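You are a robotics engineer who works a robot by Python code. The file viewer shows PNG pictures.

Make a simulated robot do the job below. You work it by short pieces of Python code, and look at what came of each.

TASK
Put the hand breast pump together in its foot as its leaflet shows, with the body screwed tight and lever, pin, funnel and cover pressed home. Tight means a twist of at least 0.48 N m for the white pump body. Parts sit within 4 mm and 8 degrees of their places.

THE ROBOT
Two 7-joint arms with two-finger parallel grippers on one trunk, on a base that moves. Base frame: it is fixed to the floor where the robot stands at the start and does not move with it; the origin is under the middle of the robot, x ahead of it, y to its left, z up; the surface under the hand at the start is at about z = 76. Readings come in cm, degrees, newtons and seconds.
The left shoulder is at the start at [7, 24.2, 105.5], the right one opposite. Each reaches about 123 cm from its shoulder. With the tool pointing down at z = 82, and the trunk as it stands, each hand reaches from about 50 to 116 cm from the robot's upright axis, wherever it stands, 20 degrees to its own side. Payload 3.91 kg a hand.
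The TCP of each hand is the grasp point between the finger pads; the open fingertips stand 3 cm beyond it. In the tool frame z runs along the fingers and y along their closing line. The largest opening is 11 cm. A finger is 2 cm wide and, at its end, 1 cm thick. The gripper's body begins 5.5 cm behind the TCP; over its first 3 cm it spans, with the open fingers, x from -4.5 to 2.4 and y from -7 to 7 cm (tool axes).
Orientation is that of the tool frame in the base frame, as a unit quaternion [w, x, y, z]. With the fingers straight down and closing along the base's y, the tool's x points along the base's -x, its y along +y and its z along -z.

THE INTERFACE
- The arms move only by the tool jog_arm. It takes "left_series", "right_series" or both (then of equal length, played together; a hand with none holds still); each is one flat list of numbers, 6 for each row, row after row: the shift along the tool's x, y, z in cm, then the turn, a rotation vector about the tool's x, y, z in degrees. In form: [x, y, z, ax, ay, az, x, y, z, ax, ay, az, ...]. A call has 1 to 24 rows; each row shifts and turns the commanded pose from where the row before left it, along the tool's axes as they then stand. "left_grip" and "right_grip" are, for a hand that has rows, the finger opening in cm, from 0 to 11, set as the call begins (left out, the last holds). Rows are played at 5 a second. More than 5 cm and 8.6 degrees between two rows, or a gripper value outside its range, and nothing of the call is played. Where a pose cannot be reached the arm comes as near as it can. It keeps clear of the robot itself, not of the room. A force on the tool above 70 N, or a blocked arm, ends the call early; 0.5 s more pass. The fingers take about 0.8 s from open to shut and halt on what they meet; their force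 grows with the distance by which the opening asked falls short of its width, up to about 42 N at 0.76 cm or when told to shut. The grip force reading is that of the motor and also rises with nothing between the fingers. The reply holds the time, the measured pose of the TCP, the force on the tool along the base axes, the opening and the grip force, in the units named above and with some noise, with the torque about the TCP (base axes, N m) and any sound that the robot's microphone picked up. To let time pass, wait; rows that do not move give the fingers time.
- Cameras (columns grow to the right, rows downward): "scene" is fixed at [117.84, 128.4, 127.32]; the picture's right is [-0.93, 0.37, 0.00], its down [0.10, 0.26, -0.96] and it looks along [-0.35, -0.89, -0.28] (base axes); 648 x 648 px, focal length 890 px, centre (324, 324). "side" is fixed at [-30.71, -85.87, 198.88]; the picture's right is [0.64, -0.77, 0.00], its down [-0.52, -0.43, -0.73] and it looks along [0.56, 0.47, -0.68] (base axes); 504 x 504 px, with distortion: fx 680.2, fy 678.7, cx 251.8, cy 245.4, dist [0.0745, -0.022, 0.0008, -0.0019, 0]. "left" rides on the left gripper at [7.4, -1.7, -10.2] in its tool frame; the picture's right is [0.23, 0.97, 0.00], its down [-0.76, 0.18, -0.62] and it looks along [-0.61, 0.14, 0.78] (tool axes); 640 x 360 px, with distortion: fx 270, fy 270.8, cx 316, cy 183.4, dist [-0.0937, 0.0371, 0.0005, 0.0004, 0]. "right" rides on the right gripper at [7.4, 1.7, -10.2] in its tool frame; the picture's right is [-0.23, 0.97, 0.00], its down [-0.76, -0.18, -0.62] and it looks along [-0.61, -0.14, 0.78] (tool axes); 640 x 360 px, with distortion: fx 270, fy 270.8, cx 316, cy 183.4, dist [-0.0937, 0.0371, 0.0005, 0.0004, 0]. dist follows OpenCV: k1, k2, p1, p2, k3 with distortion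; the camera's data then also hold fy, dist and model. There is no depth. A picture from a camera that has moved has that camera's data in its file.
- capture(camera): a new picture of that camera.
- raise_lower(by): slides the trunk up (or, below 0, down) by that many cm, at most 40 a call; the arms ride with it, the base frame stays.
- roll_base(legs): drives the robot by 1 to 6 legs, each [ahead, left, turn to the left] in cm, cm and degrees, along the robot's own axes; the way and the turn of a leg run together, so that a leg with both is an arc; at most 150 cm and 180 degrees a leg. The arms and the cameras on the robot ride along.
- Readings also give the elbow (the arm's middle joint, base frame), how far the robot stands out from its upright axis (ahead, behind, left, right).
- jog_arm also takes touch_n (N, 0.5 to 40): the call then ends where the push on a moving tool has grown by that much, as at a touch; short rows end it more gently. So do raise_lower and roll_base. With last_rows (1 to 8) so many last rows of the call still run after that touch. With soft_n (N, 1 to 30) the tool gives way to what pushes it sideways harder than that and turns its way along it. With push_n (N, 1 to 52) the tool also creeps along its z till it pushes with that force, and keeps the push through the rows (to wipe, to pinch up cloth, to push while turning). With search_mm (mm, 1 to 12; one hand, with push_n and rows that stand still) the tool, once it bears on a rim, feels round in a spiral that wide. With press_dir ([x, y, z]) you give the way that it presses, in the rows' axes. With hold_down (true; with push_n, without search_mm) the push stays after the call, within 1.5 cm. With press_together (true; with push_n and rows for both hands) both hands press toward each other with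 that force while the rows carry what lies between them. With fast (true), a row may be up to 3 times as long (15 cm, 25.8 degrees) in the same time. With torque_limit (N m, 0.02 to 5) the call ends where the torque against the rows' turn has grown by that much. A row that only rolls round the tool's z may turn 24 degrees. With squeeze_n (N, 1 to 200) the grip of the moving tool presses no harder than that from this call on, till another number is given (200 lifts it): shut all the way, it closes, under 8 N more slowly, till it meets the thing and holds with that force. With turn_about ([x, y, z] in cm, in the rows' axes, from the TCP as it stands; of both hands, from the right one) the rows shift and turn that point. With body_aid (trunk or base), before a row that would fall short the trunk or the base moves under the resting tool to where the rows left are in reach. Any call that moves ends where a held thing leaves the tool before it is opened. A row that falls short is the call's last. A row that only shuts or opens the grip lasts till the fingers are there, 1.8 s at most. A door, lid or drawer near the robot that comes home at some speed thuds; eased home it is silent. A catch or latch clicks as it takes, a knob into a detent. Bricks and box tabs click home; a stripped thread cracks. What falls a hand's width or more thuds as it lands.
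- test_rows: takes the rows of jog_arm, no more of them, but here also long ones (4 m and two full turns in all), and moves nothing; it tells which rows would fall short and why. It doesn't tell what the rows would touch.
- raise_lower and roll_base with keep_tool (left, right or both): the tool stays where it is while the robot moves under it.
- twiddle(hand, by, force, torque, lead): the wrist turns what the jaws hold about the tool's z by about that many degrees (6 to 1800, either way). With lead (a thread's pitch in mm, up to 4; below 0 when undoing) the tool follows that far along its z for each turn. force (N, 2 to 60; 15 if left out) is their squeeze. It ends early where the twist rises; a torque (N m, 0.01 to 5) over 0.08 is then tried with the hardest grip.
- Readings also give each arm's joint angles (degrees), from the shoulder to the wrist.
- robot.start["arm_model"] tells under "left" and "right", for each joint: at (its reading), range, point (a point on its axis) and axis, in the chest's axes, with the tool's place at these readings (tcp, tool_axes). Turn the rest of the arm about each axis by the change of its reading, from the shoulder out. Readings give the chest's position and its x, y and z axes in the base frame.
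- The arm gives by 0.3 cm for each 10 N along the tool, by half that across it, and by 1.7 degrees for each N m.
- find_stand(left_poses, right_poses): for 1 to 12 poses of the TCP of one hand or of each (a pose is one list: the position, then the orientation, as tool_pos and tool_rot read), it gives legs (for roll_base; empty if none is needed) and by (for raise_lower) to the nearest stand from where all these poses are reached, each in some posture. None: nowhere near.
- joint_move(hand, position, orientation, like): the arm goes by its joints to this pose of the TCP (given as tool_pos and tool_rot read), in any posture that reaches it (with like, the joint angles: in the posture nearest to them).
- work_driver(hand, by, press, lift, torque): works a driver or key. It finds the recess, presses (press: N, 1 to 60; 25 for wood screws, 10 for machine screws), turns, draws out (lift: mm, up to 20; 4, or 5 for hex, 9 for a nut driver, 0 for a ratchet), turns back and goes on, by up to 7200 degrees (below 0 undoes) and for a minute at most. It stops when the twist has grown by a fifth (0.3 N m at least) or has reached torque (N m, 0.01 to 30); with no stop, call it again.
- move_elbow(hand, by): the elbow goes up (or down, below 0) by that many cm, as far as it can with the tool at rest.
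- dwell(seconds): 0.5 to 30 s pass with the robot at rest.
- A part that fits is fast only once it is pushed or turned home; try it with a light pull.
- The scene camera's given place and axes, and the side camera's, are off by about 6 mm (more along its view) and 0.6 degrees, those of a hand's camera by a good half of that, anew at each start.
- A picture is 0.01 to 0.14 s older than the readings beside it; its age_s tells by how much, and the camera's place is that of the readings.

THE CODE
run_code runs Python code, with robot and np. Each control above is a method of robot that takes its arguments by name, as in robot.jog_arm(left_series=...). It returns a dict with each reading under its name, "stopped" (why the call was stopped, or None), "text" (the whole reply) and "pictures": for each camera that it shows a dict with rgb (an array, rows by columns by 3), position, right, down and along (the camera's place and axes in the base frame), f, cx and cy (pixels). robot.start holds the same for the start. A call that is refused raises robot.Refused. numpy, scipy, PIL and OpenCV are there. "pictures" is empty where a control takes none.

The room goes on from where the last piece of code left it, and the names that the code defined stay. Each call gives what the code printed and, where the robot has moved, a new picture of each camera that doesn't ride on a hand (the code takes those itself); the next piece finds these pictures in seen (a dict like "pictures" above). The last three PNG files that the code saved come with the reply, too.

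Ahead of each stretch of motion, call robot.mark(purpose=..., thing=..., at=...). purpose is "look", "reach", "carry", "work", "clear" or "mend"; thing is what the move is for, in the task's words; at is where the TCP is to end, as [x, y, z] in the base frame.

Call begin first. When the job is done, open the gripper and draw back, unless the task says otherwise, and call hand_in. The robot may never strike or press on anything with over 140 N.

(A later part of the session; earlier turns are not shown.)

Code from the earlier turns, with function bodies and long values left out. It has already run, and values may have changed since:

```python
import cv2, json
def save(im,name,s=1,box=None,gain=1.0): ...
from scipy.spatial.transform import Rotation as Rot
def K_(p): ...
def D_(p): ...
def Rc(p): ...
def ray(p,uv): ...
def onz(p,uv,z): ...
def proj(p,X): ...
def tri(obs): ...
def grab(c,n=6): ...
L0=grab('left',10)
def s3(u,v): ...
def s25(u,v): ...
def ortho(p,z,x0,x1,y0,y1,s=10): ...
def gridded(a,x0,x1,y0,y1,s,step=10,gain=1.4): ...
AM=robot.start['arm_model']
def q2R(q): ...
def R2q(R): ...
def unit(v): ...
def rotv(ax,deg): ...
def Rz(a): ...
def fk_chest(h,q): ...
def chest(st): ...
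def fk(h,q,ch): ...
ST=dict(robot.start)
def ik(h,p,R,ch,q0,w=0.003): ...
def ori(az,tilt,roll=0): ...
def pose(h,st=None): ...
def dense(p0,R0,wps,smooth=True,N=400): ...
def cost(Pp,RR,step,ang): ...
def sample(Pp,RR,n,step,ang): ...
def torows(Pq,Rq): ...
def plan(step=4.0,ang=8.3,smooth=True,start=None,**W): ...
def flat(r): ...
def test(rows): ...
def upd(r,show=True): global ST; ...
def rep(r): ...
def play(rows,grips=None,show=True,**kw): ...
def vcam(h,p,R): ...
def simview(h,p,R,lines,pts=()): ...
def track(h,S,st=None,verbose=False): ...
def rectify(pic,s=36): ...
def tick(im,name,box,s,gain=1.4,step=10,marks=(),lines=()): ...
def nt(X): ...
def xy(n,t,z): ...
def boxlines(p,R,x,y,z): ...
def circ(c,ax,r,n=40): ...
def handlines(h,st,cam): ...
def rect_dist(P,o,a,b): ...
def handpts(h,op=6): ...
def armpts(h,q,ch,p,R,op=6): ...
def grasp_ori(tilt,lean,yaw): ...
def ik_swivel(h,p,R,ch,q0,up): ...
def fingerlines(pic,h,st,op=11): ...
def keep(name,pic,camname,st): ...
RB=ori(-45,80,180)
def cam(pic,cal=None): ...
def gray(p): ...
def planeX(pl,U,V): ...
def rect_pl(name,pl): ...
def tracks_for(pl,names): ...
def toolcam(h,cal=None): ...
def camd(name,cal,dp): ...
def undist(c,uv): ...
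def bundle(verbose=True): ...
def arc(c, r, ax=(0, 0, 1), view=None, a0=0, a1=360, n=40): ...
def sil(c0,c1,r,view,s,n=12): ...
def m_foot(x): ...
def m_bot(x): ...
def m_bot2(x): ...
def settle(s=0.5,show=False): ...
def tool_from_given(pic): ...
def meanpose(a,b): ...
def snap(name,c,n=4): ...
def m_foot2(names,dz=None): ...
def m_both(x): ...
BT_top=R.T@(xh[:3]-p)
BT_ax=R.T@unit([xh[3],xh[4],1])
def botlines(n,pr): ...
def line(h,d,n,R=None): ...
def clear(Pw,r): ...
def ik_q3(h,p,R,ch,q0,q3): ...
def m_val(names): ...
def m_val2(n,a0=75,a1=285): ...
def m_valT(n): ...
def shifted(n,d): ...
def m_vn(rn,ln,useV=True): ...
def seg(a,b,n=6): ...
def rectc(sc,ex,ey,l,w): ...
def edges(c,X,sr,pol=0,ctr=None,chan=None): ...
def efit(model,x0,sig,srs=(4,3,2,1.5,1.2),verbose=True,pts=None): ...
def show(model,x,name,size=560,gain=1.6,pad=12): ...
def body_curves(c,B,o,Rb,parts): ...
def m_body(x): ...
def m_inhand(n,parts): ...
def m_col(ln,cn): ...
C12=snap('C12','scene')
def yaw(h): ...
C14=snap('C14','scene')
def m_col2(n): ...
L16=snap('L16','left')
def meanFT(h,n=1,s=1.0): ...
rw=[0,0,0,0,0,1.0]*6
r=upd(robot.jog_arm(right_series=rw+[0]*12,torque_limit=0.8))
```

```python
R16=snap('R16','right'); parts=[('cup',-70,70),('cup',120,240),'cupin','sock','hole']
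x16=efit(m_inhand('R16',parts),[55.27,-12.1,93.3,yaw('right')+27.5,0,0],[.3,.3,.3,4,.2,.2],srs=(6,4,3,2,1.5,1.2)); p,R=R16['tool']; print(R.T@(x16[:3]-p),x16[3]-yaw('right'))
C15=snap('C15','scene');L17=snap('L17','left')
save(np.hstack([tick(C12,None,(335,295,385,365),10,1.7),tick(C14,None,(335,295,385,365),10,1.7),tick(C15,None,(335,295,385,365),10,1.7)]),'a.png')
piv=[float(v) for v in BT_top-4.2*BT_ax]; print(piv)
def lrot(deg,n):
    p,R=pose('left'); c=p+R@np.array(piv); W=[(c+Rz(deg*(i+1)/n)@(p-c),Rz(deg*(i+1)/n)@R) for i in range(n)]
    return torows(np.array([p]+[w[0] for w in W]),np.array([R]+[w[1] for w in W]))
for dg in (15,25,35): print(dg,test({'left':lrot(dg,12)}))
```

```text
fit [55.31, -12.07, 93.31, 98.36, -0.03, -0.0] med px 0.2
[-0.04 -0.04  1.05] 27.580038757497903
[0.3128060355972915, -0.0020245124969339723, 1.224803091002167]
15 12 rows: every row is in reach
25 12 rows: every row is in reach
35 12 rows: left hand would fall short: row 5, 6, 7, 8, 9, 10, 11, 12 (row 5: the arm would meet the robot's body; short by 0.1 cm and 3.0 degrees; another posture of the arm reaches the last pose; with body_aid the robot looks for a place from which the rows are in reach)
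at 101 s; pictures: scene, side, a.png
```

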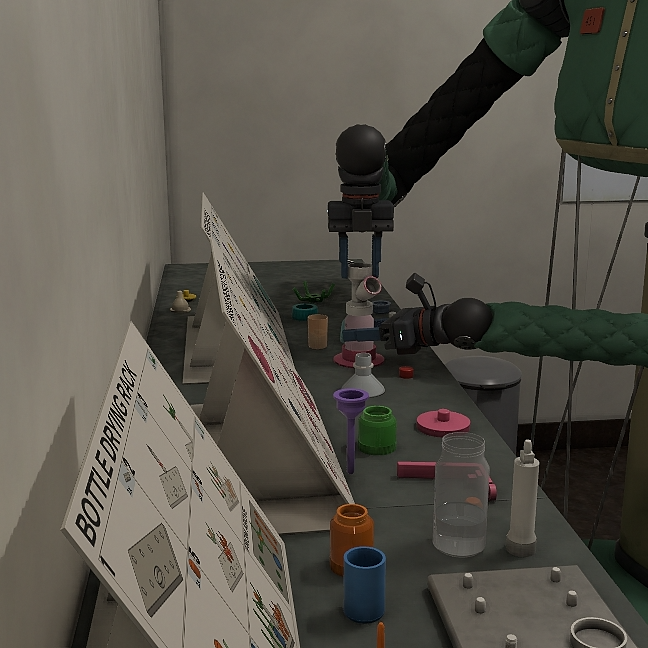

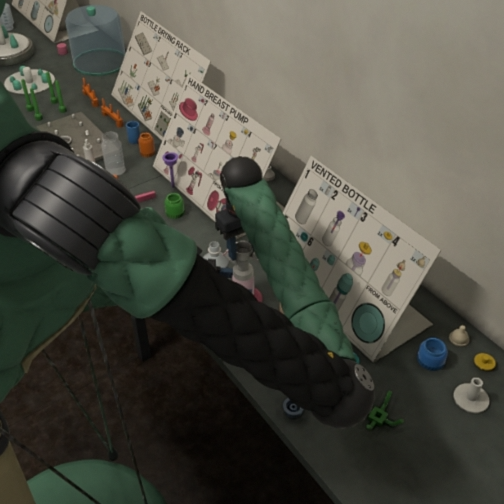

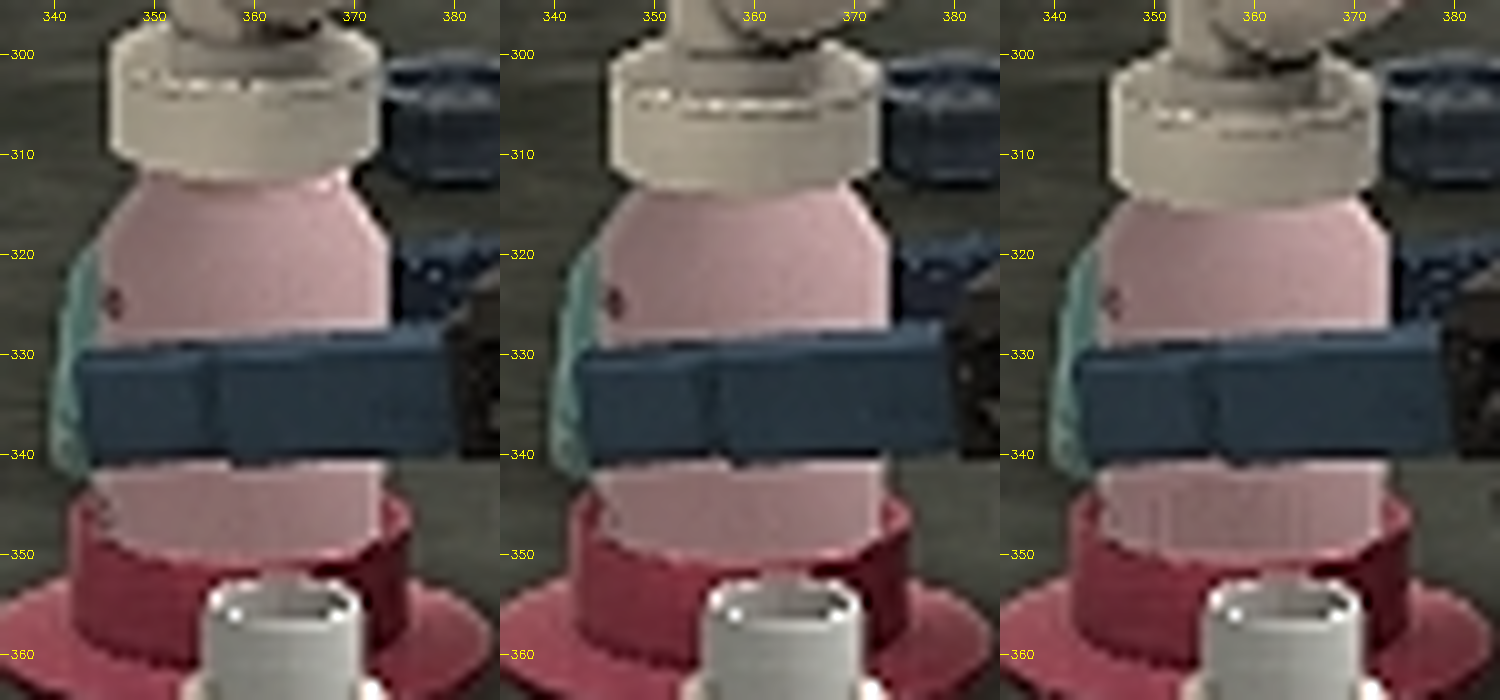

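```python
r=settle(0.5,True); base=(r['right_wrist_torque'][2]-r['left_wrist_torque'][2])/2; print(base)
p,R=pose('left'); a=R.T@np.array([0,0,1.]); 
rw=[0,0,0]+[float(v) for v in a*1.5]
r=upd(robot.jog_arm(left_series=rw*7,turn_about=piv,left_grip=0,squeeze_n=200,torque_limit=float(round(0.72-base,2))))
R=pose('left')[1]; print(np.degrees(np.arctan2(R[1,2],R[0,2])),yaw('right'))
```

```text
t 101.2 stopped: None
  left [54.4, -11.34, 81.83] [0.252, 0.707, -0.3, 0.589] F [-1.4, -0.4, 0.4] T [0.21, 0.01, -0.19] open 5.07 33.1 q [-9.8, 10.6, -35.5, 106.1, -139.9, 15.0, -38.0]
  right [55.27, -12.07, 94.39] [0.0, -0.578, 0.816, -0.001] F [0.2, -0.8, 0.4] T [-0.14, -0.14, 0.19] open 4.3 41.7 q [28.3, 36.6, -52.2, 123.1, -133.7, 106.5, 172.7]
0.19
t 104.2 stopped: None
  left [54.32, -11.43, 81.73] [0.197, 0.732, -0.236, 0.608] F [1.2, 0.5, 1.1] T [-0.03, 0.0, -0.48] open 5.04 41.6 q [-17.6, -0.9, -27.1, 106.5, -147.1, 15.2, -42.4]
  right [55.26, -12.08, 94.39] [0.0, -0.582, 0.813, -0.001] F [0.4, 0.3, 0.9] T [0.09, 0.01, 0.45] open 4.3 42.3 q [28.5, 36.5, -52.3, 123.1, -133.6, 106.5, 172.1]
   left joints allow a turn about the tool's z of: [150.0, 0.0]
-35.82255487625466 71.19520874231965
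at 104 s; pictures: scene, side
```

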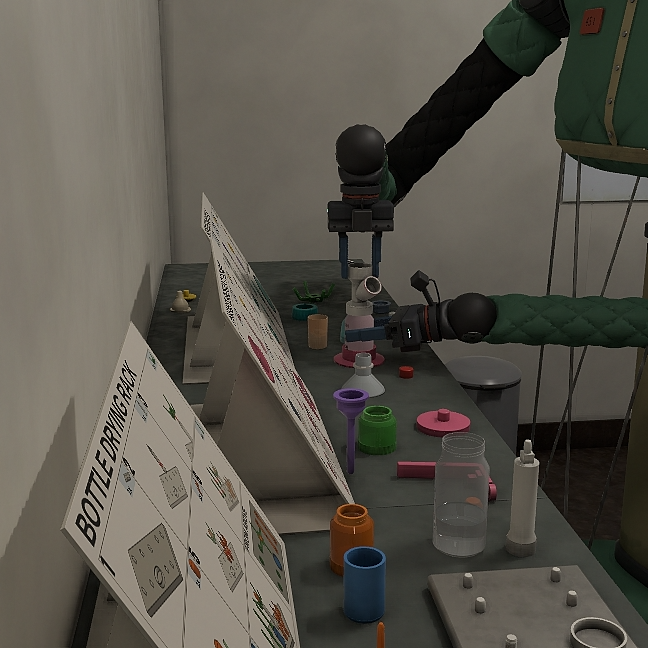

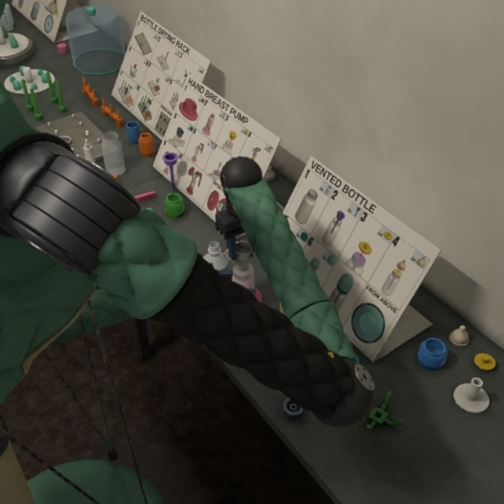

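```python
r=settle(0.5,True); base=(r['right_wrist_torque'][2]-r['left_wrist_torque'][2])/2; print(base)
p,R=pose('left'); a=R.T@np.array([0,0,1.]); rw=[0,0,0]+[float(v) for v in a*1.4]
print(robot.test_rows(left_series=flat(lrot(7,5)))['text'])
r=upd(robot.jog_arm(left_series=rw*5,turn_about=piv,torque_limit=float(round(0.85-base,2))))
R=pose('left')[1]; print(np.degrees(np.arctan2(R[1,2],R[0,2])),yaw('right'))
r=settle(1.0,True)
```

```text
t 104.7 stopped: None
  left [54.31, -11.44, 81.73] [0.196, 0.732, -0.234, 0.609] F [1.7, -0.2, 1.2] T [-0.08, -0.2, -0.34] open 5.04 41.4 q [-17.8, -1.2, -26.9, 106.5, -147.4, 15.1, -42.4]
  right [55.26, -12.08, 94.39] [0.0, -0.58, 0.814, -0.001] F [0.3, 1.1, 1.0] T [0.17, 0.06, 0.33] open 4.3 42.0 q [28.4, 36.5, -52.2, 123.1, -133.7, 106.5, 172.4]
0.335
every row is in reach
t 106.7 stopped: None
  left [54.31, -11.46, 81.72] [0.179, 0.737, -0.215, 0.615] F [-0.1, -1.6, 0.7] T [-0.11, -0.21, -0.36] open 5.04 41.5 q [-17.6, -0.6, -28.5, 106.4, -162.4, 12.4, -26.8]
  right [55.27, -12.07, 94.38] [0.0, -0.58, 0.814, 0.0] F [0.7, 1.7, 1.5] T [0.24, 0.13, 0.33] open 4.3 42.5 q [28.4, 36.5, -52.2, 123.1, -133.8, 106.4, 172.4]
   left joints allow a turn about the tool's z of: [140.0, 0.0]
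-32.4911919522919 70.94207865052653
t 107.7 stopped: None
  left [54.3, -11.46, 81.72] [0.179, 0.737, -0.214, 0.615] F [-0.2, -1.1, 1.2] T [-0.09, -0.24, -0.13] open 5.04 42.1 q [-17.7, -0.8, -28.3, 106.4, -162.6, 12.3, -26.9]
  right [55.27, -12.07, 94.38] [0.0, -0.579, 0.815, 0.0] F [-0.4, 1.3, 0.9] T [0.25, 0.15, 0.15] open 4.3 42.2 q [28.4, 36.5, -52.2, 123.1, -133.7, 106.5, 172.6]
at 108 s; pictures: scene, side
```

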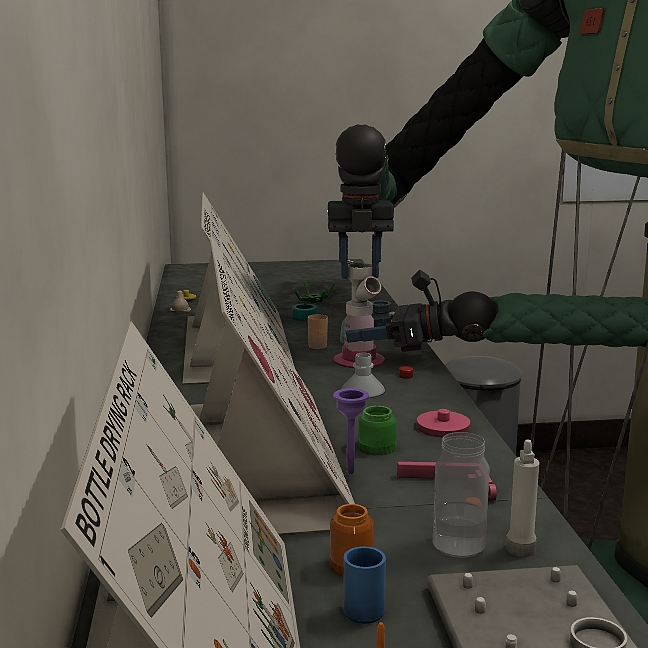

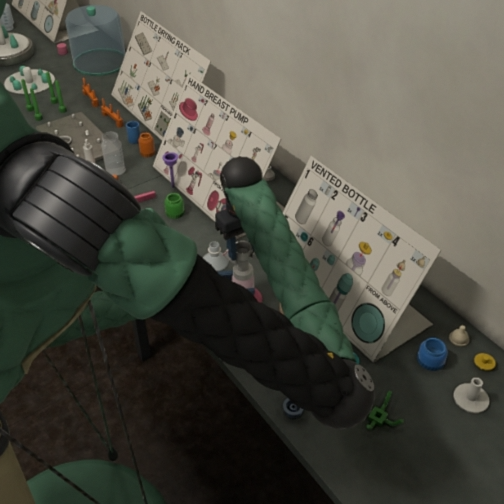

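```python
def frame(z,x):
    z=unit(z); x=unit(np.array(x)-(np.array(x)@z)*z); return np.array([x,np.cross(z,x),z]).T
O=np.array([55.27,-12.1,93.35]); EL=33
def follow(h,q,start,wps,ch=None):
    ch=ch or chest(ST); _,S=plan(step=6,ang=14,start={h:start},**{h:wps}); emax=0
    lo,hi=np.array(AM[h]['range']).T; mid=(lo+hi)/2; half=(hi-lo)/2
    for p,R in zip(*S[h]):
        qt=np.clip(q,mid-.85*half,mid+.85*half); q,e=ik(h,p,R,ch,qt); emax=max(emax,e)
    return q,emax,fk(h,q,ch)[2][3]
qL=np.array([-7.6,41.8,-40.5,112.6,-131.0,-2.1,-24.4]); st0=(np.array([52.65,11.75,86]),RB)
for phi in (150,170,190):
    Rb=Rz(phi); ex,ey,ez=Rb.T; u=np.cos(np.radians(EL))*ex+np.sin(np.radians(EL))*ez; v=np.sin(np.radians(EL))*ex-np.cos(np.radians(EL))*ez
    print('--- phi',phi)
    for al,roll in ((40,180),(40,0)):
        Rp=ori(-20,al,roll); pp=np.array([62.5,37.3,76.9])-2.4*Rp[:,2]
        Lw=np.array([Rz(70)[:,0],[0,0,-1],-Rz(-20)[:,0]]).T   # lever frame on the counter
        Rq=Rb@Lw.T@Rp; pq=O+Rb@[-6.3,0,-1.2]-2.4*Rq[:,2]
        a=follow('left',qL,st0,[(pp,Rp)]); b=follow('left',a[0],(pp,Rp),[(pq,Rq)])
        print('lever',roll,np.round(a[0]),round(a[1],1),np.round(b[0]),round(b[1],1),np.round(b[2]))
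    be,ga=np.radians(70),np.radians(20)
    Rp=ori(-45,70,180); pp=np.array([60.5,2.2,79.8])-2*Rp[:,2]
    Rq=frame(np.cos(be)*u+np.sin(be)*(np.cos(ga)*ey+np.sin(ga)*v),-u); pq=O+Rb@[3.7,0,-2.86]+1.2*u-2*Rq[:,2]
    a=follow('left',qL,st0,[(pp,Rp)]); b=follow('left',a[0],(pp,Rp),[(pq,Rq)])
    print('funnel',np.round(a[0]),round(a[1],1),np.round(b[0]),round(b[1],1),np.round(b[2]),np.degrees(Rot.from_matrix(Rp.T@Rq).as_rotvec()))
    for roll in (180,90,-90,0):
        Rq=ori(phi-180,90-EL,roll); pq=O+Rb@[3.7,0,-2.86]+11*u; Rp=ori(phi-180,0,roll); pp=np.array([56.2,20.5,80])
        a=follow('left',qL,st0,[(pp,Rp)]); b=follow('left',a[0],(pp,Rp),[(pq,Rq)])
        print('cover',roll,np.round(a[0]),round(a[1],1),np.round(b[0]),round(b[1],1),np.round(b[2]),np.round(pq-19*Rq[:,2]))
```

```text
--- phi 150
lever 180 [ -12.   37.  -10.  109. -146.   49.   -1.] 0.0 [  17.   -4.  -23.   95. -124.  108.  104.] 0.0 [26. 19. 90.]
lever 0 [  23.   66.  -67.  109. -164.   31. -127.] 0.0 [ 33.  17. -52.  95. -98.  82. -65.] 0.0 [37. 37. 98.]
funnel [  -5.   25.  -33.  108. -141.   21.  -22.] 0.0 [ 22.  12. -42.  85. -70. 108.  41.] 0.0 [30. 33. 92.] [-58.81 -92.91 -69.2 ]
cover 180 [   9.   33.  -35.  111. -148.   98.   11.] 0.0 [ 101.  -12. -147.  135. -164.   88.  148.] 5.1 [ 59.  11. 148.] [ 30.   2. 107.]
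cover 90 [  59.   49. -101.  111. -124.   67.  132.] 4.1 [  65.   30. -106.  135. -164.   79.  172.] 10.0 [ 50.  48. 119.] [ 30.   2. 107.]
cover -90 [  34.   47.  -70.  111. -132.   81.  -60.] 0.0 [ 101.  -12. -147.  135. -164.   88.   58.] 5.1 [ 59.  11. 148.] [ 30.   2. 107.]
cover 0 [  76.   44. -124.  111. -120.   55. -130.] 0.0 [ 101.  -12. -147.  135. -164.   88.  -32.] 5.1 [ 59.  11. 148.] [ 30.   2. 107.]
--- phi 170
lever 180 [ -12.   37.  -10.  109. -146.   49.   -1.] 0.0 [   9.  -10.  -15.  103. -136.  103.  111.] 0.0 [19. 14. 89.]
lever 0 [  23.   66.  -67.  109. -164.   31. -127.] 0.0 [  26.   20.  -47.  103. -109.   72.  -50.] 0.0 [32. 40. 95.]
funnel [  -5.   25.  -33.  108. -141.   21.  -22.] 0.0 [ 13.  11. -34.  94. -78.  94.  46.] 0.0 [22. 33. 89.] [-52.76 -75.62 -85.67]
cover 180 [   6.   28.  -30.  111. -152.  101.   26.] 0.0 [  87.   -5. -139.  131. -163.  104.  145.] 0.0 [ 60.  17. 136.] [ 27.  -7. 107.]
cover 90 [  67.   47. -112.  111. -122.   62.  156.] 3.3 [  53.   21.  -94.  132. -164.  100.  172.] 12.5 [ 48.  41. 110.] [ 27.  -7. 107.]
cover -90 [  27.   45.  -61.  111. -135.   85.  -43.] 0.0 [  87.   -5. -139.  131. -163.  104.   55.] 0.0 [ 60.  17. 136.] [ 27.  -7. 107.]
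cover 0 [  76.   44. -123.  111. -120.   56. -110.] 0.0 [  87.   -5. -139.  131. -163.  104.  -35.] 0.0 [ 60.  17. 136.] [ 27.  -7. 107.]
--- phi 190
lever 180 [ -12.   37.  -10.  109. -146.   49.   -1.] 0.0 [   2.  -13.  -11.  111. -146.   94.  119.] 0.0 [12. 11. 88.]
lever 0 [  23.   66.  -67.  109. -164.   31. -127.] 0.0 [  17.   19.  -40.  111. -127.   67.  -33.] 0.0 [25. 39. 92.]
funnel [  -5.   25.  -33.  108. -141.   21.  -22.] 0.0 [  4.  10. -29. 102. -86.  78.  49.] 0.0 [14. 32. 88.] [-45.59 -56.9  -99.72]
cover 180 [   3.   25.  -25.  111. -156.  103.   42.] 0.0 [  81.   -8. -129.  122. -147.  115.  150.] 0.0 [ 59.  14. 130.] [ 27. -17. 107.]
cover 90 [  35.   48.  -72.  111. -131.   80.  161.] 9.3 [  47.   13.  -87.  124. -164.  115.  172.] 16.3 [ 46.  33. 105.] [ 27. -17. 107.]
cover -90 [  21.   42.  -52.  111. -138.   89.  -28.] 0.0 [  81.   -8. -129.  122. -147.  115.   60.] 0.0 [ 59.  14. 130.] [ 27. -17. 107.]
cover 0 [  68.   47. -113.  111. -122.   61.  -94.] 0.0 [  81.   -8. -129.  122. -147.  115.  -30.] 0.0 [ 59.  14. 130.] [ 27. -17. 107.]
at 108 s; pictures: none, as the robot has not moved
```

```python
robot.mark(purpose='work',thing='white pump body (turn the pump round to finish tightening)',at=[55.27,-12.07,94.4])
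r=upd(robot.jog_arm(left_series=[0]*6,left_grip=6.0))
rw=[0,0,-0.03,0,0,-10]+[0,0,0,0,0,-16]*6+[0,0,0,0,0,-8]; print(robot.test_rows(right_series=rw)['text'])
r=upd(robot.jog_arm(right_series=rw,torque_limit=0.2)); print(yaw('right'))
L18=snap('L18','left');R17=snap('R17','right')
save(np.hstack([tick(L18,None,(220,0,460,220),4,1.5),tick(R17,None,(200,0,440,220),4,1.5)]),'a.png')
if not r['stopped']:
    r=upd(robot.jog_arm(left_series=[0]*6,left_grip=0)); settle(0.6,True)
```

```text
t 108.5 stopped: None
  left [54.31, -11.44, 81.71] [0.182, 0.738, -0.212, 0.614] F [-0.5, 0.3, 0.2] T [0.03, -0.01, -0.01] open 5.97 0.1 q [-17.7, -0.7, -28.3, 106.4, -162.2, 12.3, -26.7]
  right [55.26, -12.08, 94.38] [0.001, -0.576, 0.817, -0.001] F [0.2, -0.3, 0.3] T [0.11, -0.02, 0.0] open 4.3 41.8 q [28.3, 36.5, -52.1, 123.1, -133.7, 106.5, 172.9]
   left joints allow a turn about the tool's z of: [140.0, 0.0]
every row is in reach
t 110.7 stopped: None
  left [54.31, -11.44, 81.72] [0.182, 0.738, -0.212, 0.614] F [0.1, -0.7, 0.2] T [-0.02, -0.01, 0.02] open 5.97 0.1 q [-17.7, -0.7, -28.4, 106.3, -162.2, 12.2, -26.7]
  right [55.3, -11.9, 94.41] [0.003, 0.999, 0.039, 0.0] F [0.3, -0.2, 0.5] T [-0.04, 0.02, 0.01] open 4.3 41.7 q [46.1, 43.3, -73.4, 123.1, -124.5, 94.2, 69.4]
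   right joints allow a turn about the tool's z of: [120.0, -260.0]
-175.52876642720292
t 112.1 stopped: None
  left [54.33, -11.41, 81.72] [0.181, 0.738, -0.211, 0.614] F [1.9, 1.3, 2.0] T [0.07, 0.17, 0.02] open 5.08 42.0 q [-17.7, -0.8, -28.2, 106.3, -162.2, 12.3, -26.8]
  right [55.28, -11.91, 94.45] [0.005, 0.999, 0.039, -0.001] F [-1.5, -2.1, 0.2] T [-0.33, 0.01, 0.03] open 4.3 41.9 q [46.1, 43.2, -73.4, 123.0, -124.4, 94.5, 69.4]
   left joints allow a turn about the tool's z of: [140.0, 0.0]
t 112.7 stopped: None
  left [54.35, -11.43, 81.68] [0.181, 0.738, -0.21, 0.615] F [2.4, 1.4, 0.0] T [-0.2, 0.03, 0.02] open 5.08 42.2 q [-17.7, -0.8, -28.3, 106.2, -162.1, 12.1, -26.8]
  right [55.29, -11.92, 94.41] [0.005, 0.999, 0.039, -0.001] F [-1.1, -1.4, -0.4] T [-0.05, 0.18, 0.04] open 4.3 42.4 q [46.1, 43.2, -73.4, 123.0, -124.5, 94.5, 69.5]
at 113 s; pictures: scene, side, a.png
```

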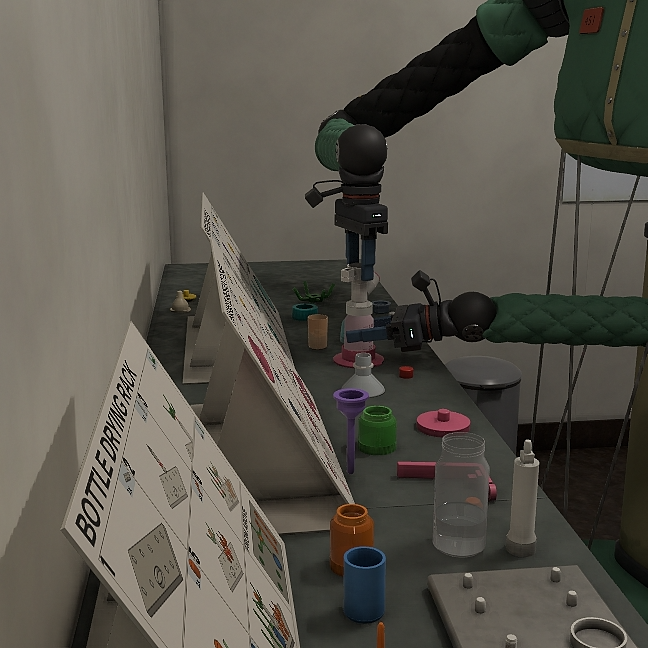

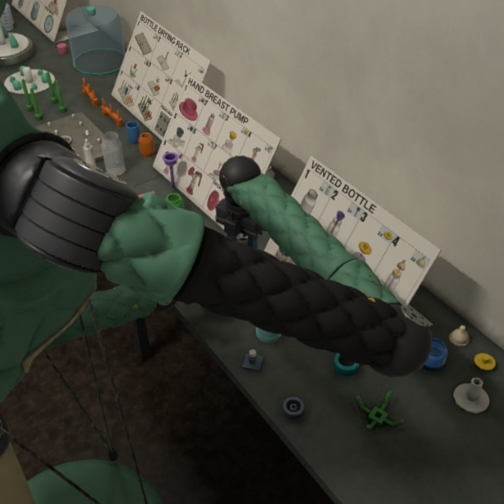

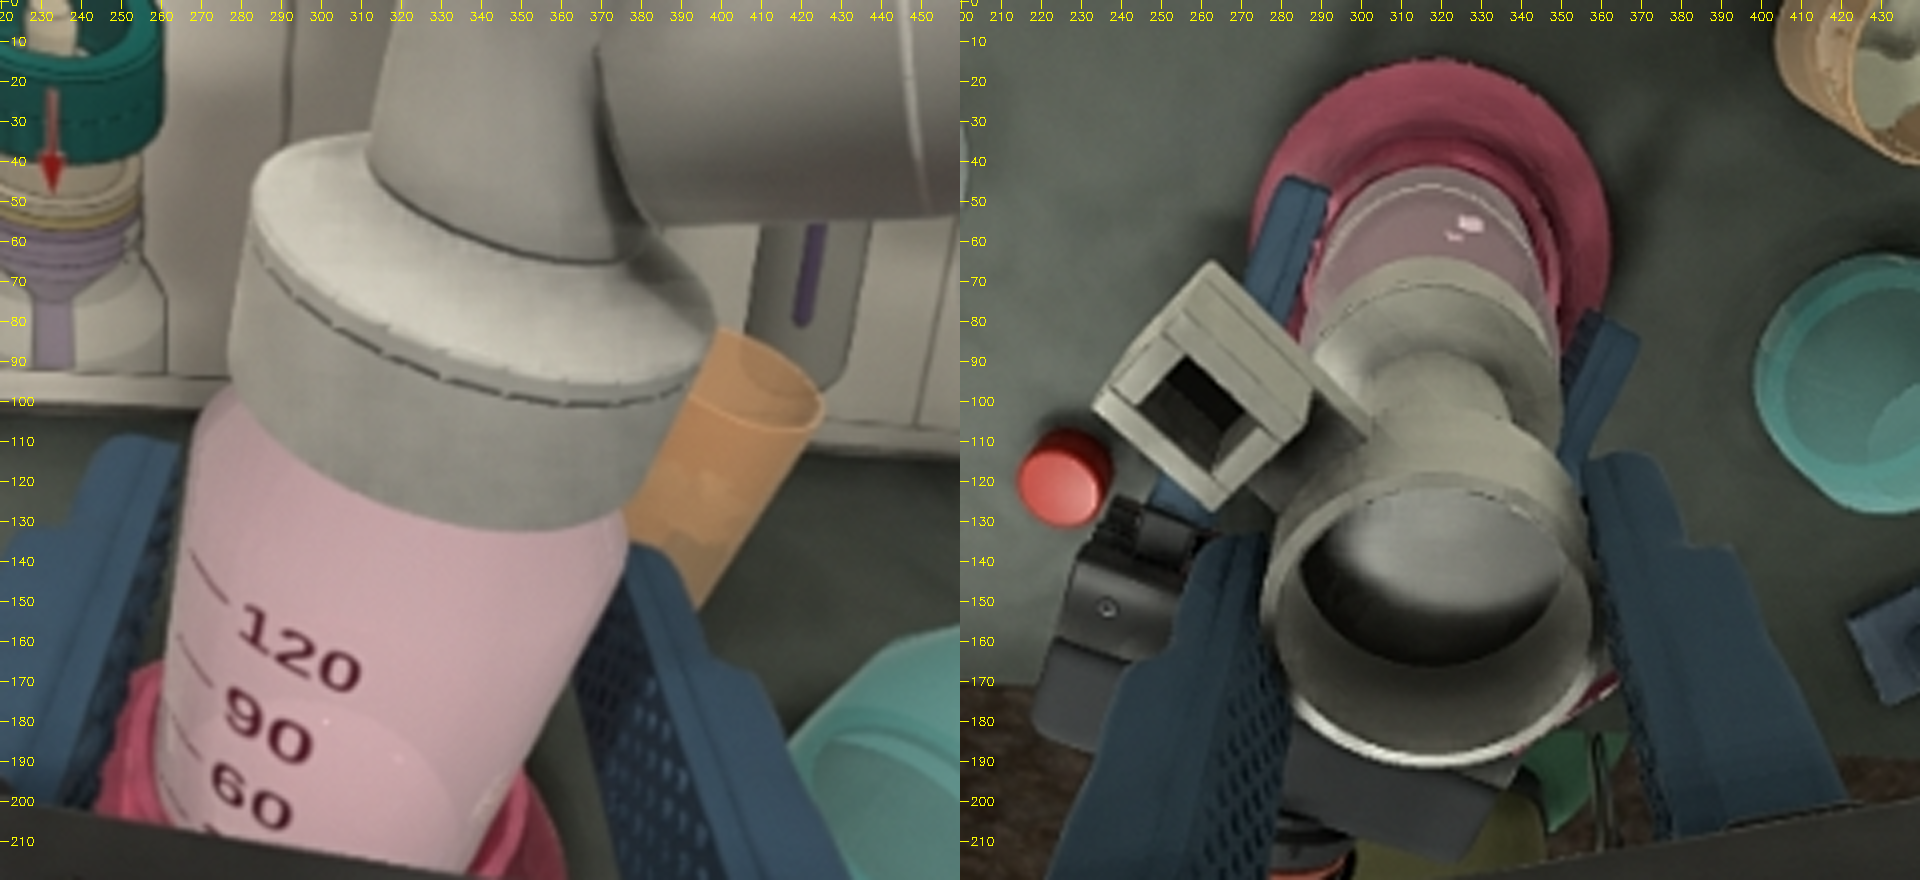

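```python
L19=snap('L19','left'); y0=yaw('right')
robot.mark(purpose='work',thing='white pump body (screw tight)',at=[55.29,-11.92,94.4])
r=upd(robot.jog_arm(right_series=[0,0,0,0,0,2]*14,torque_limit=0.6)); print(y0,yaw('right'))
L20=snap('L20','left');R18=snap('R18','right')
save(np.hstack([tick(L19,None,(220,0,460,220),4,1.5),tick(L20,None,(220,0,460,220),4,1.5)]),'a.png')
pts=np.array([[285,162],[293,185],[281,158],[288,198]],np.float32); nx,_,_=cv2.calcOpticalFlowPyrLK(gray(L19).astype(np.uint8),gray(L20).astype(np.uint8),pts,None,winSize=(21,21)); print(nx-pts)
x18=efit(m_inhand('R18',parts),[55.27,-12.0,93.3,yaw('right')+27.5,0,0],[.3,.3,.3,4,.2,.2],srs=(6,4,3,2,1.5,1.2)); print(x18[3]-yaw('right'))
```

```text
t 115.0 stopped: stopped in row 5 (right hand): the torque grew by the amount asked; the commanded pose is now the measured one
  left [54.12, -11.51, 81.78] [0.186, 0.737, -0.218, 0.613] F [-0.1, 1.9, 1.5] T [-0.17, -0.13, 0.04] open 5.08 41.4 q [-17.1, 0.2, -28.9, 106.3, -161.5, 12.5, -26.7]
  right [55.22, -12.03, 94.41] [0.004, 1.0, -0.024, -0.001] F [0.2, -0.2, -0.4] T [0.18, 0.02, -0.04] open 4.3 42.3 q [44.9, 43.1, -72.1, 123.1, -124.9, 95.0, 75.9]
   right joints allow a turn about the tool's z of: [110.0, -260.0] | stopped in row 5 (right hand): the torque grew by the amount asked; the commanded pose is now the measured one
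-175.52940493213492 177.24991407579543
[[-0.01 -0.05]
 [-0.03 -0.04]
 [-0.03 -0.07]
 [-0.03 -0.03]]
fit [55.2, -12.12, 93.43, 205.16, 0.09, 0.06] med px 0.26
27.9064010714861
at 115 s; pictures: scene, side, a.png
```

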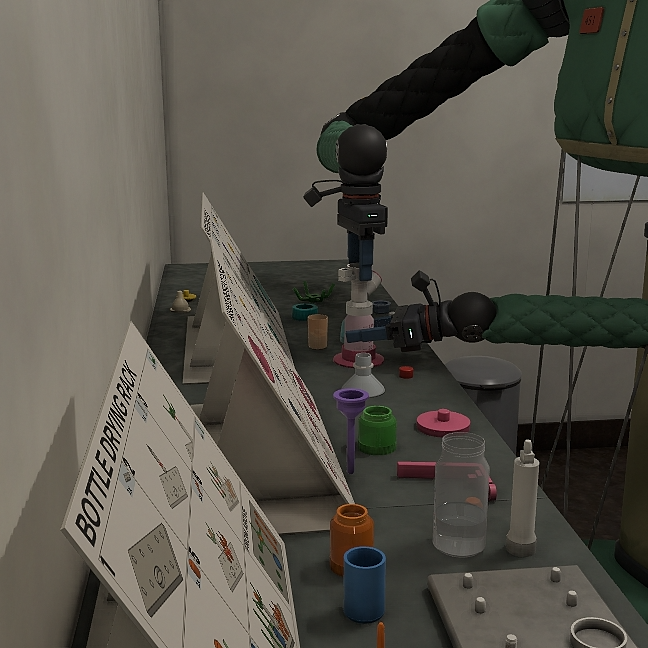

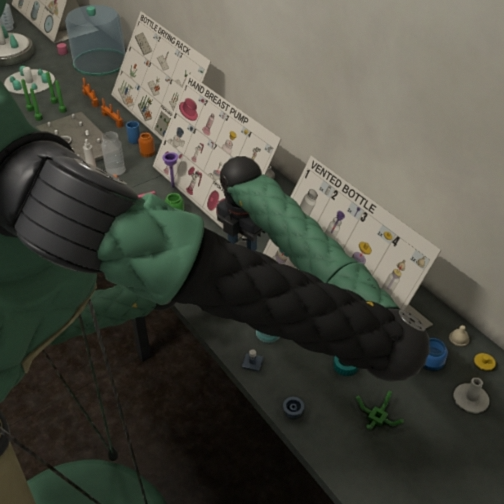

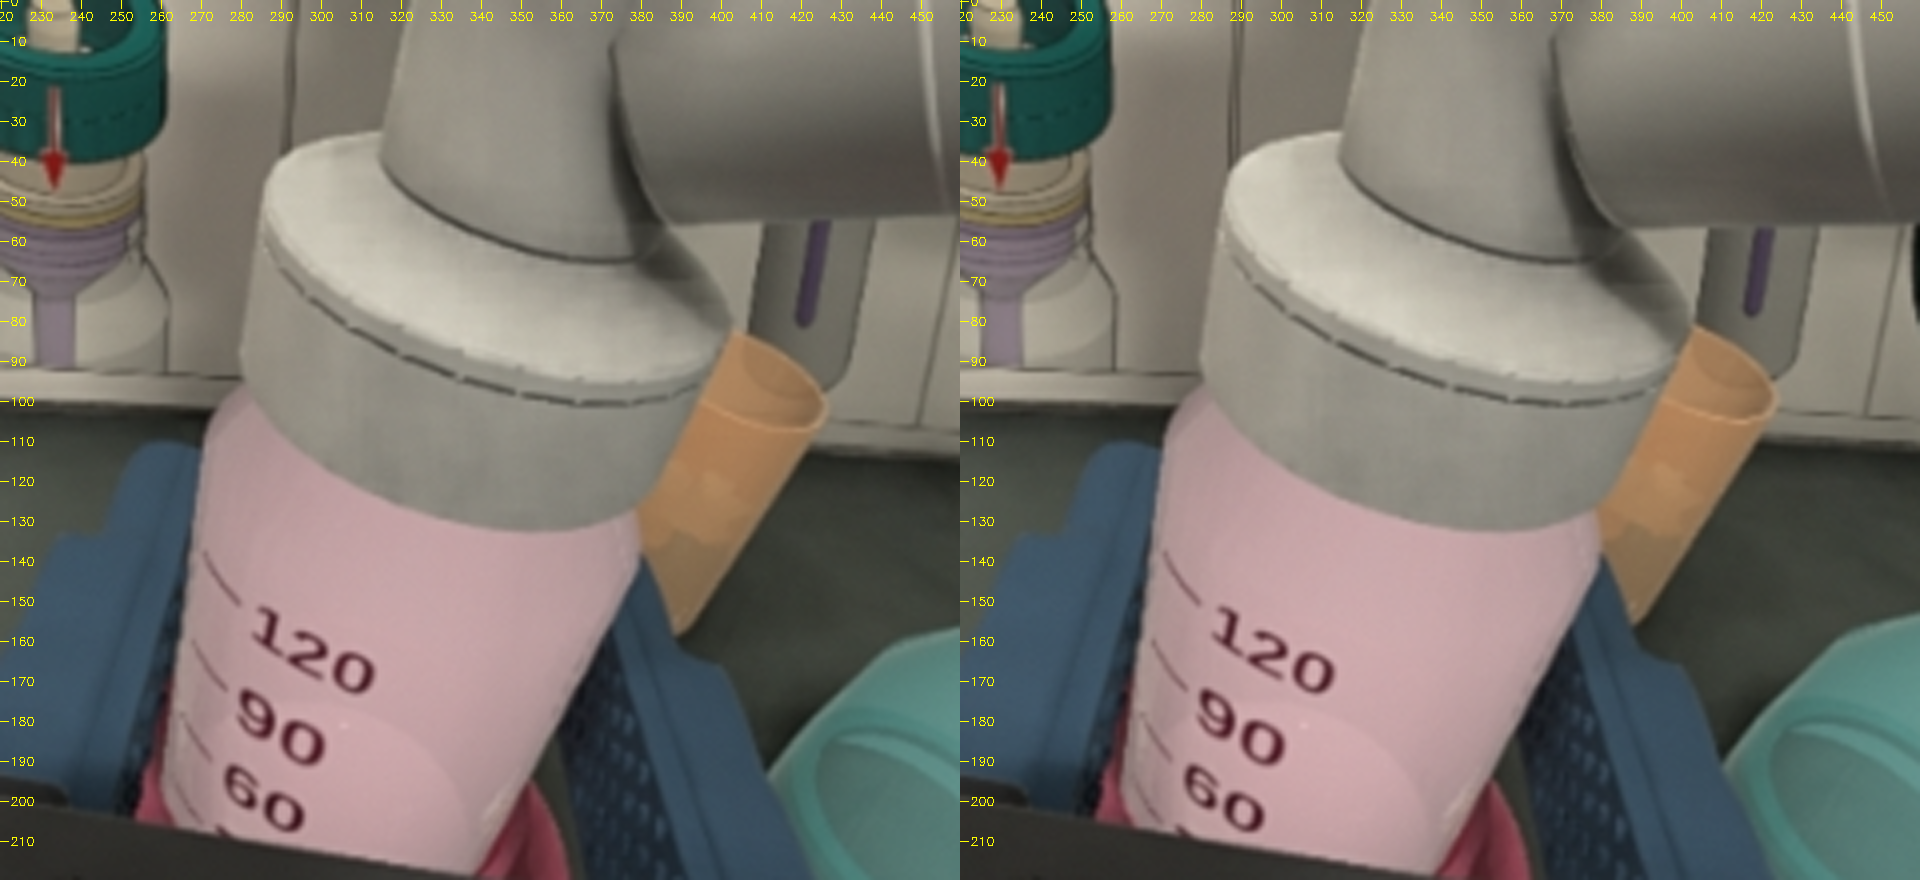

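```python
y0=yaw('right')
r=upd(robot.jog_arm(right_series=[0,0,0,0,0,1.0]*9,torque_limit=0.72)); print(y0,yaw('right'))
L21=snap('L21','left')
save(np.hstack([tick(L20,None,(260,40,420,180),5,1.5),tick(L21,None,(260,40,420,180),5,1.5)]),'a.png')
pts=np.array([[285,162],[293,185],[345,98],[330,93]],np.float32); nx,_,_=cv2.calcOpticalFlowPyrLK(gray(L20).astype(np.uint8),gray(L21).astype(np.uint8),pts,None,winSize=(15,15)); print(nx-pts)
tick(L0,'b.png',(415,50,525,130),12,1.5)
```

```text
t 117.9 stopped: stopped in row 8 (right hand): the torque grew by the amount asked; the commanded pose is now the measured one
  left [54.21, -11.59, 81.77] [0.191, 0.735, -0.225, 0.611] F [0.1, 0.4, -0.2] T [-0.07, -0.22, 0.14] open 5.08 41.8 q [-16.6, 1.1, -29.5, 106.4, -160.8, 12.9, -26.5]
  right [55.17, -12.29, 94.45] [0.003, 0.998, -0.068, -0.001] F [0.1, -0.1, -0.2] T [0.1, 0.18, -0.16] open 4.3 41.6 q [44.1, 43.1, -71.0, 123.2, -125.1, 95.5, 80.7]
   right joints allow a turn about the tool's z of: [110.0, -280.0] | stopped in row 8 (right hand): the torque grew by the amount asked; the commanded pose is now the measured one
177.24991407579543 172.20392928033573
[[-0.1   0.05]
 [-0.12  0.03]
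 [-4.43 -0.69]
 [-4.51 -1.4 ]]
at 118 s; pictures: scene, side, a.png, b.png
```

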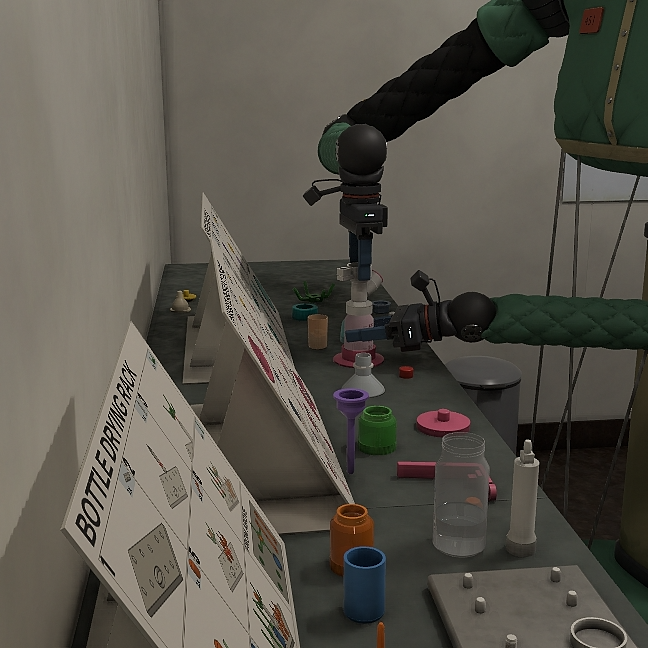

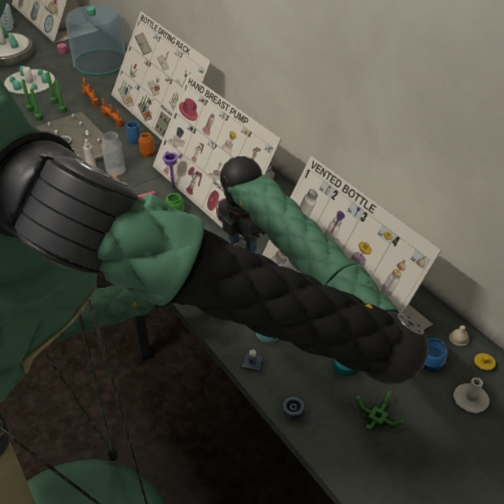

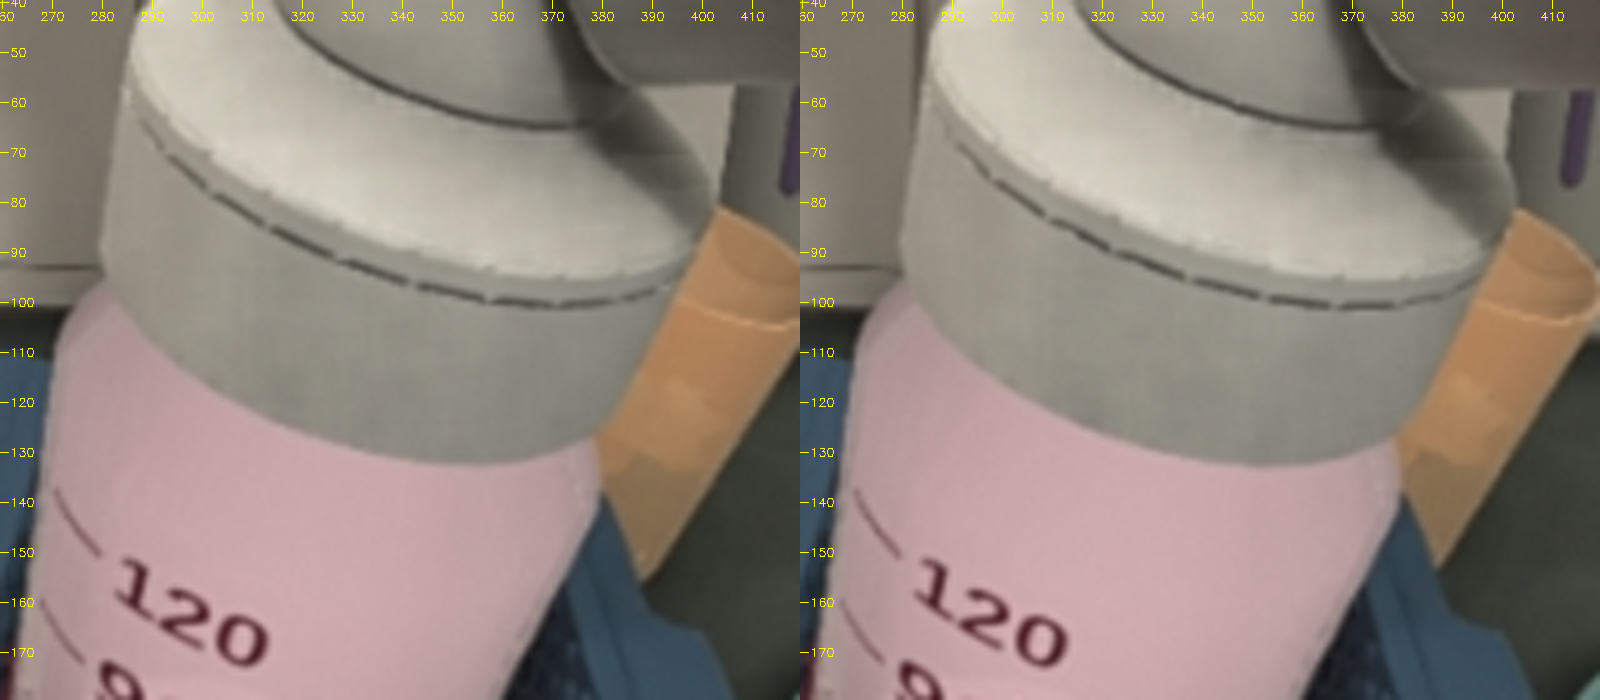

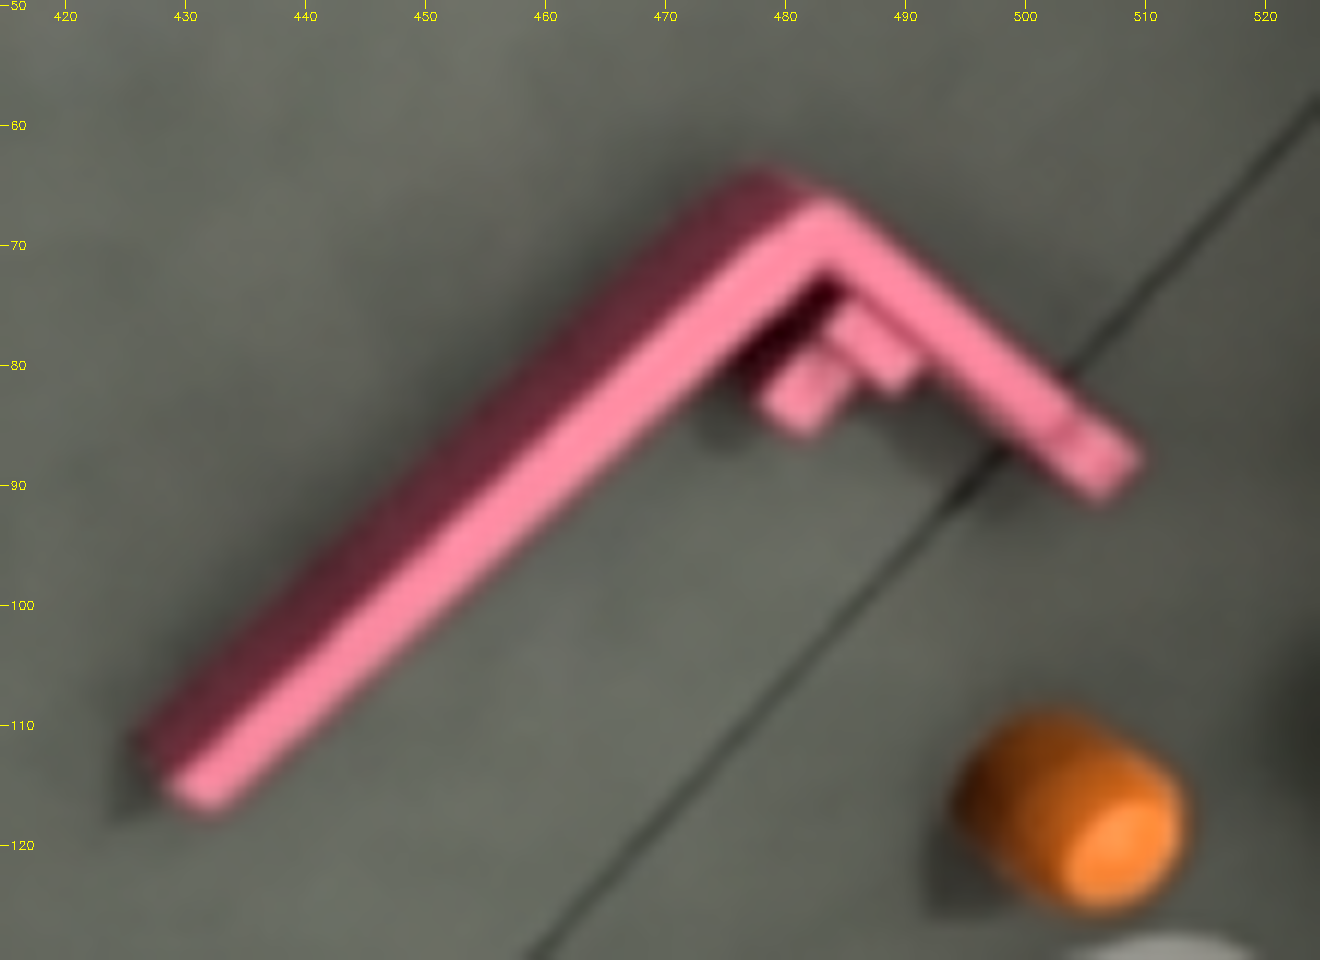

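```python
c=cam('L0')
print('elbow',tri([(c,(483.3,65.8)),(cam('S2'),(60+357/6-.4,110+551/6-.4))]),'end',tri([(c,(432.5,117.7)),(cam('S2'),(60+567/6-.4,110+485/6-.4))]))
ZT=77.7
P_={k:onz(c,uv,ZT-dz) for k,(uv,dz) in dict(eo=((483.3,65.8),0),ei=((483.3,71.8),0),ho=((428,115),0),hi=((432.5,117.7),0),ao=((504,83),0),eyeo=((509.8,88),0),eyei=((506.3,91.7),0),b1=((483,77),0),b2=((489,82.3),0),p1=((478,83),.45),p2=((482,86),.45)).items()}
a_=unit(P_['ao']-P_['eo']); d_=np.cross([0,0,-1],a_); print('arm az',np.degrees(np.arctan2(a_[1],a_[0])),d_)
for k,v in P_.items(): print(k,v,np.round([(v-P_['eo'])@a_,(v-P_['eo'])@d_],2))
def m_dia(names):
    def m(x):
        cx,cy,zt,rf,ri,rb,z0=x[:7]; out=[]; t=np.array([cx,cy,zt])
        for n in names:
            c=cam(n); v=c['position']
            out+=[(c,arc(t,rf,view=v,a0=90,a1=270),1,t),(c,arc(t,ri,view=v),-1,t),(c,arc([cx,cy,z0],rb,view=v,a0=-70,a1=70),0,t)]
        return out
    return m
d0=tri([(cam('S3'),(293.3,406)),(cam('L10'),(613,193))])[0]; print(d0)
xd=efit(m_dia(['L10','L5','L3','S3']),np.r_[d0,2.2,1.5,1.85,75.95],[.3,.3,.3,.15,.15,.15,.1]); show(m_dia(['L10','L5','S3']),xd,'a.png',560,2.2)
def leaf_zoom(n,u0,u1,v0,v1,s=90,pl='pump'):
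    U,V=np.meshgrid(np.arange(u1,u0,-1/s),np.arange(v1,v0,-1/s)); c=cam(n); uv=proj(c,planeX(pl,U,V).reshape(-1,3)).reshape(U.shape+(2,)).astype(np.float32)
    return cv2.remap(np.asarray(c['rgb'],np.float32),uv[...,0],uv[...,1],cv2.INTER_CUBIC)
save(leaf_zoom('L2',0,17,0,9),'b.png',1,None,1.4)
```

```text
elbow (array([60.06, 37.15, 78.5 ]), [0.08, 0.08]) end (array([70.15, 33.73, 77.98]), [0.14, 0.14])
arm az 73.53425429981498 [ 0.96 -0.28  0.  ]
eo [60.11 37.76 77.7 ] [0. 0.]
ei [60.92 38.3  77.7 ] [0.75 0.62]
ho [69.9  32.99 77.7 ] [-1.79 10.74]
hi [70.16 34.01 77.7 ] [-0.74 10.7 ]
ao [61.59 42.75 77.7 ] [ 5.21 -0.  ]
eyeo [62.05 44.25 77.7 ] [6.78 0.02]
eyei [62.74 44.07 77.7 ] [6.8  0.73]
b1 [61.65 38.73 77.7 ] [1.37 1.2 ]
b2 [62.14 40.21 77.7 ] [2.93 1.25]
p1 [62.79 38.78 77.25] [1.74 2.28]
p2 [63.05 39.73 77.25] [2.73 2.26]
[ 37.43 -40.77  77.62]
fit [37.48, -40.74, 77.89, 2.2, 1.51, 1.46, 76.03] med px 0.23
at 118 s; pictures: a.png, b.png
```

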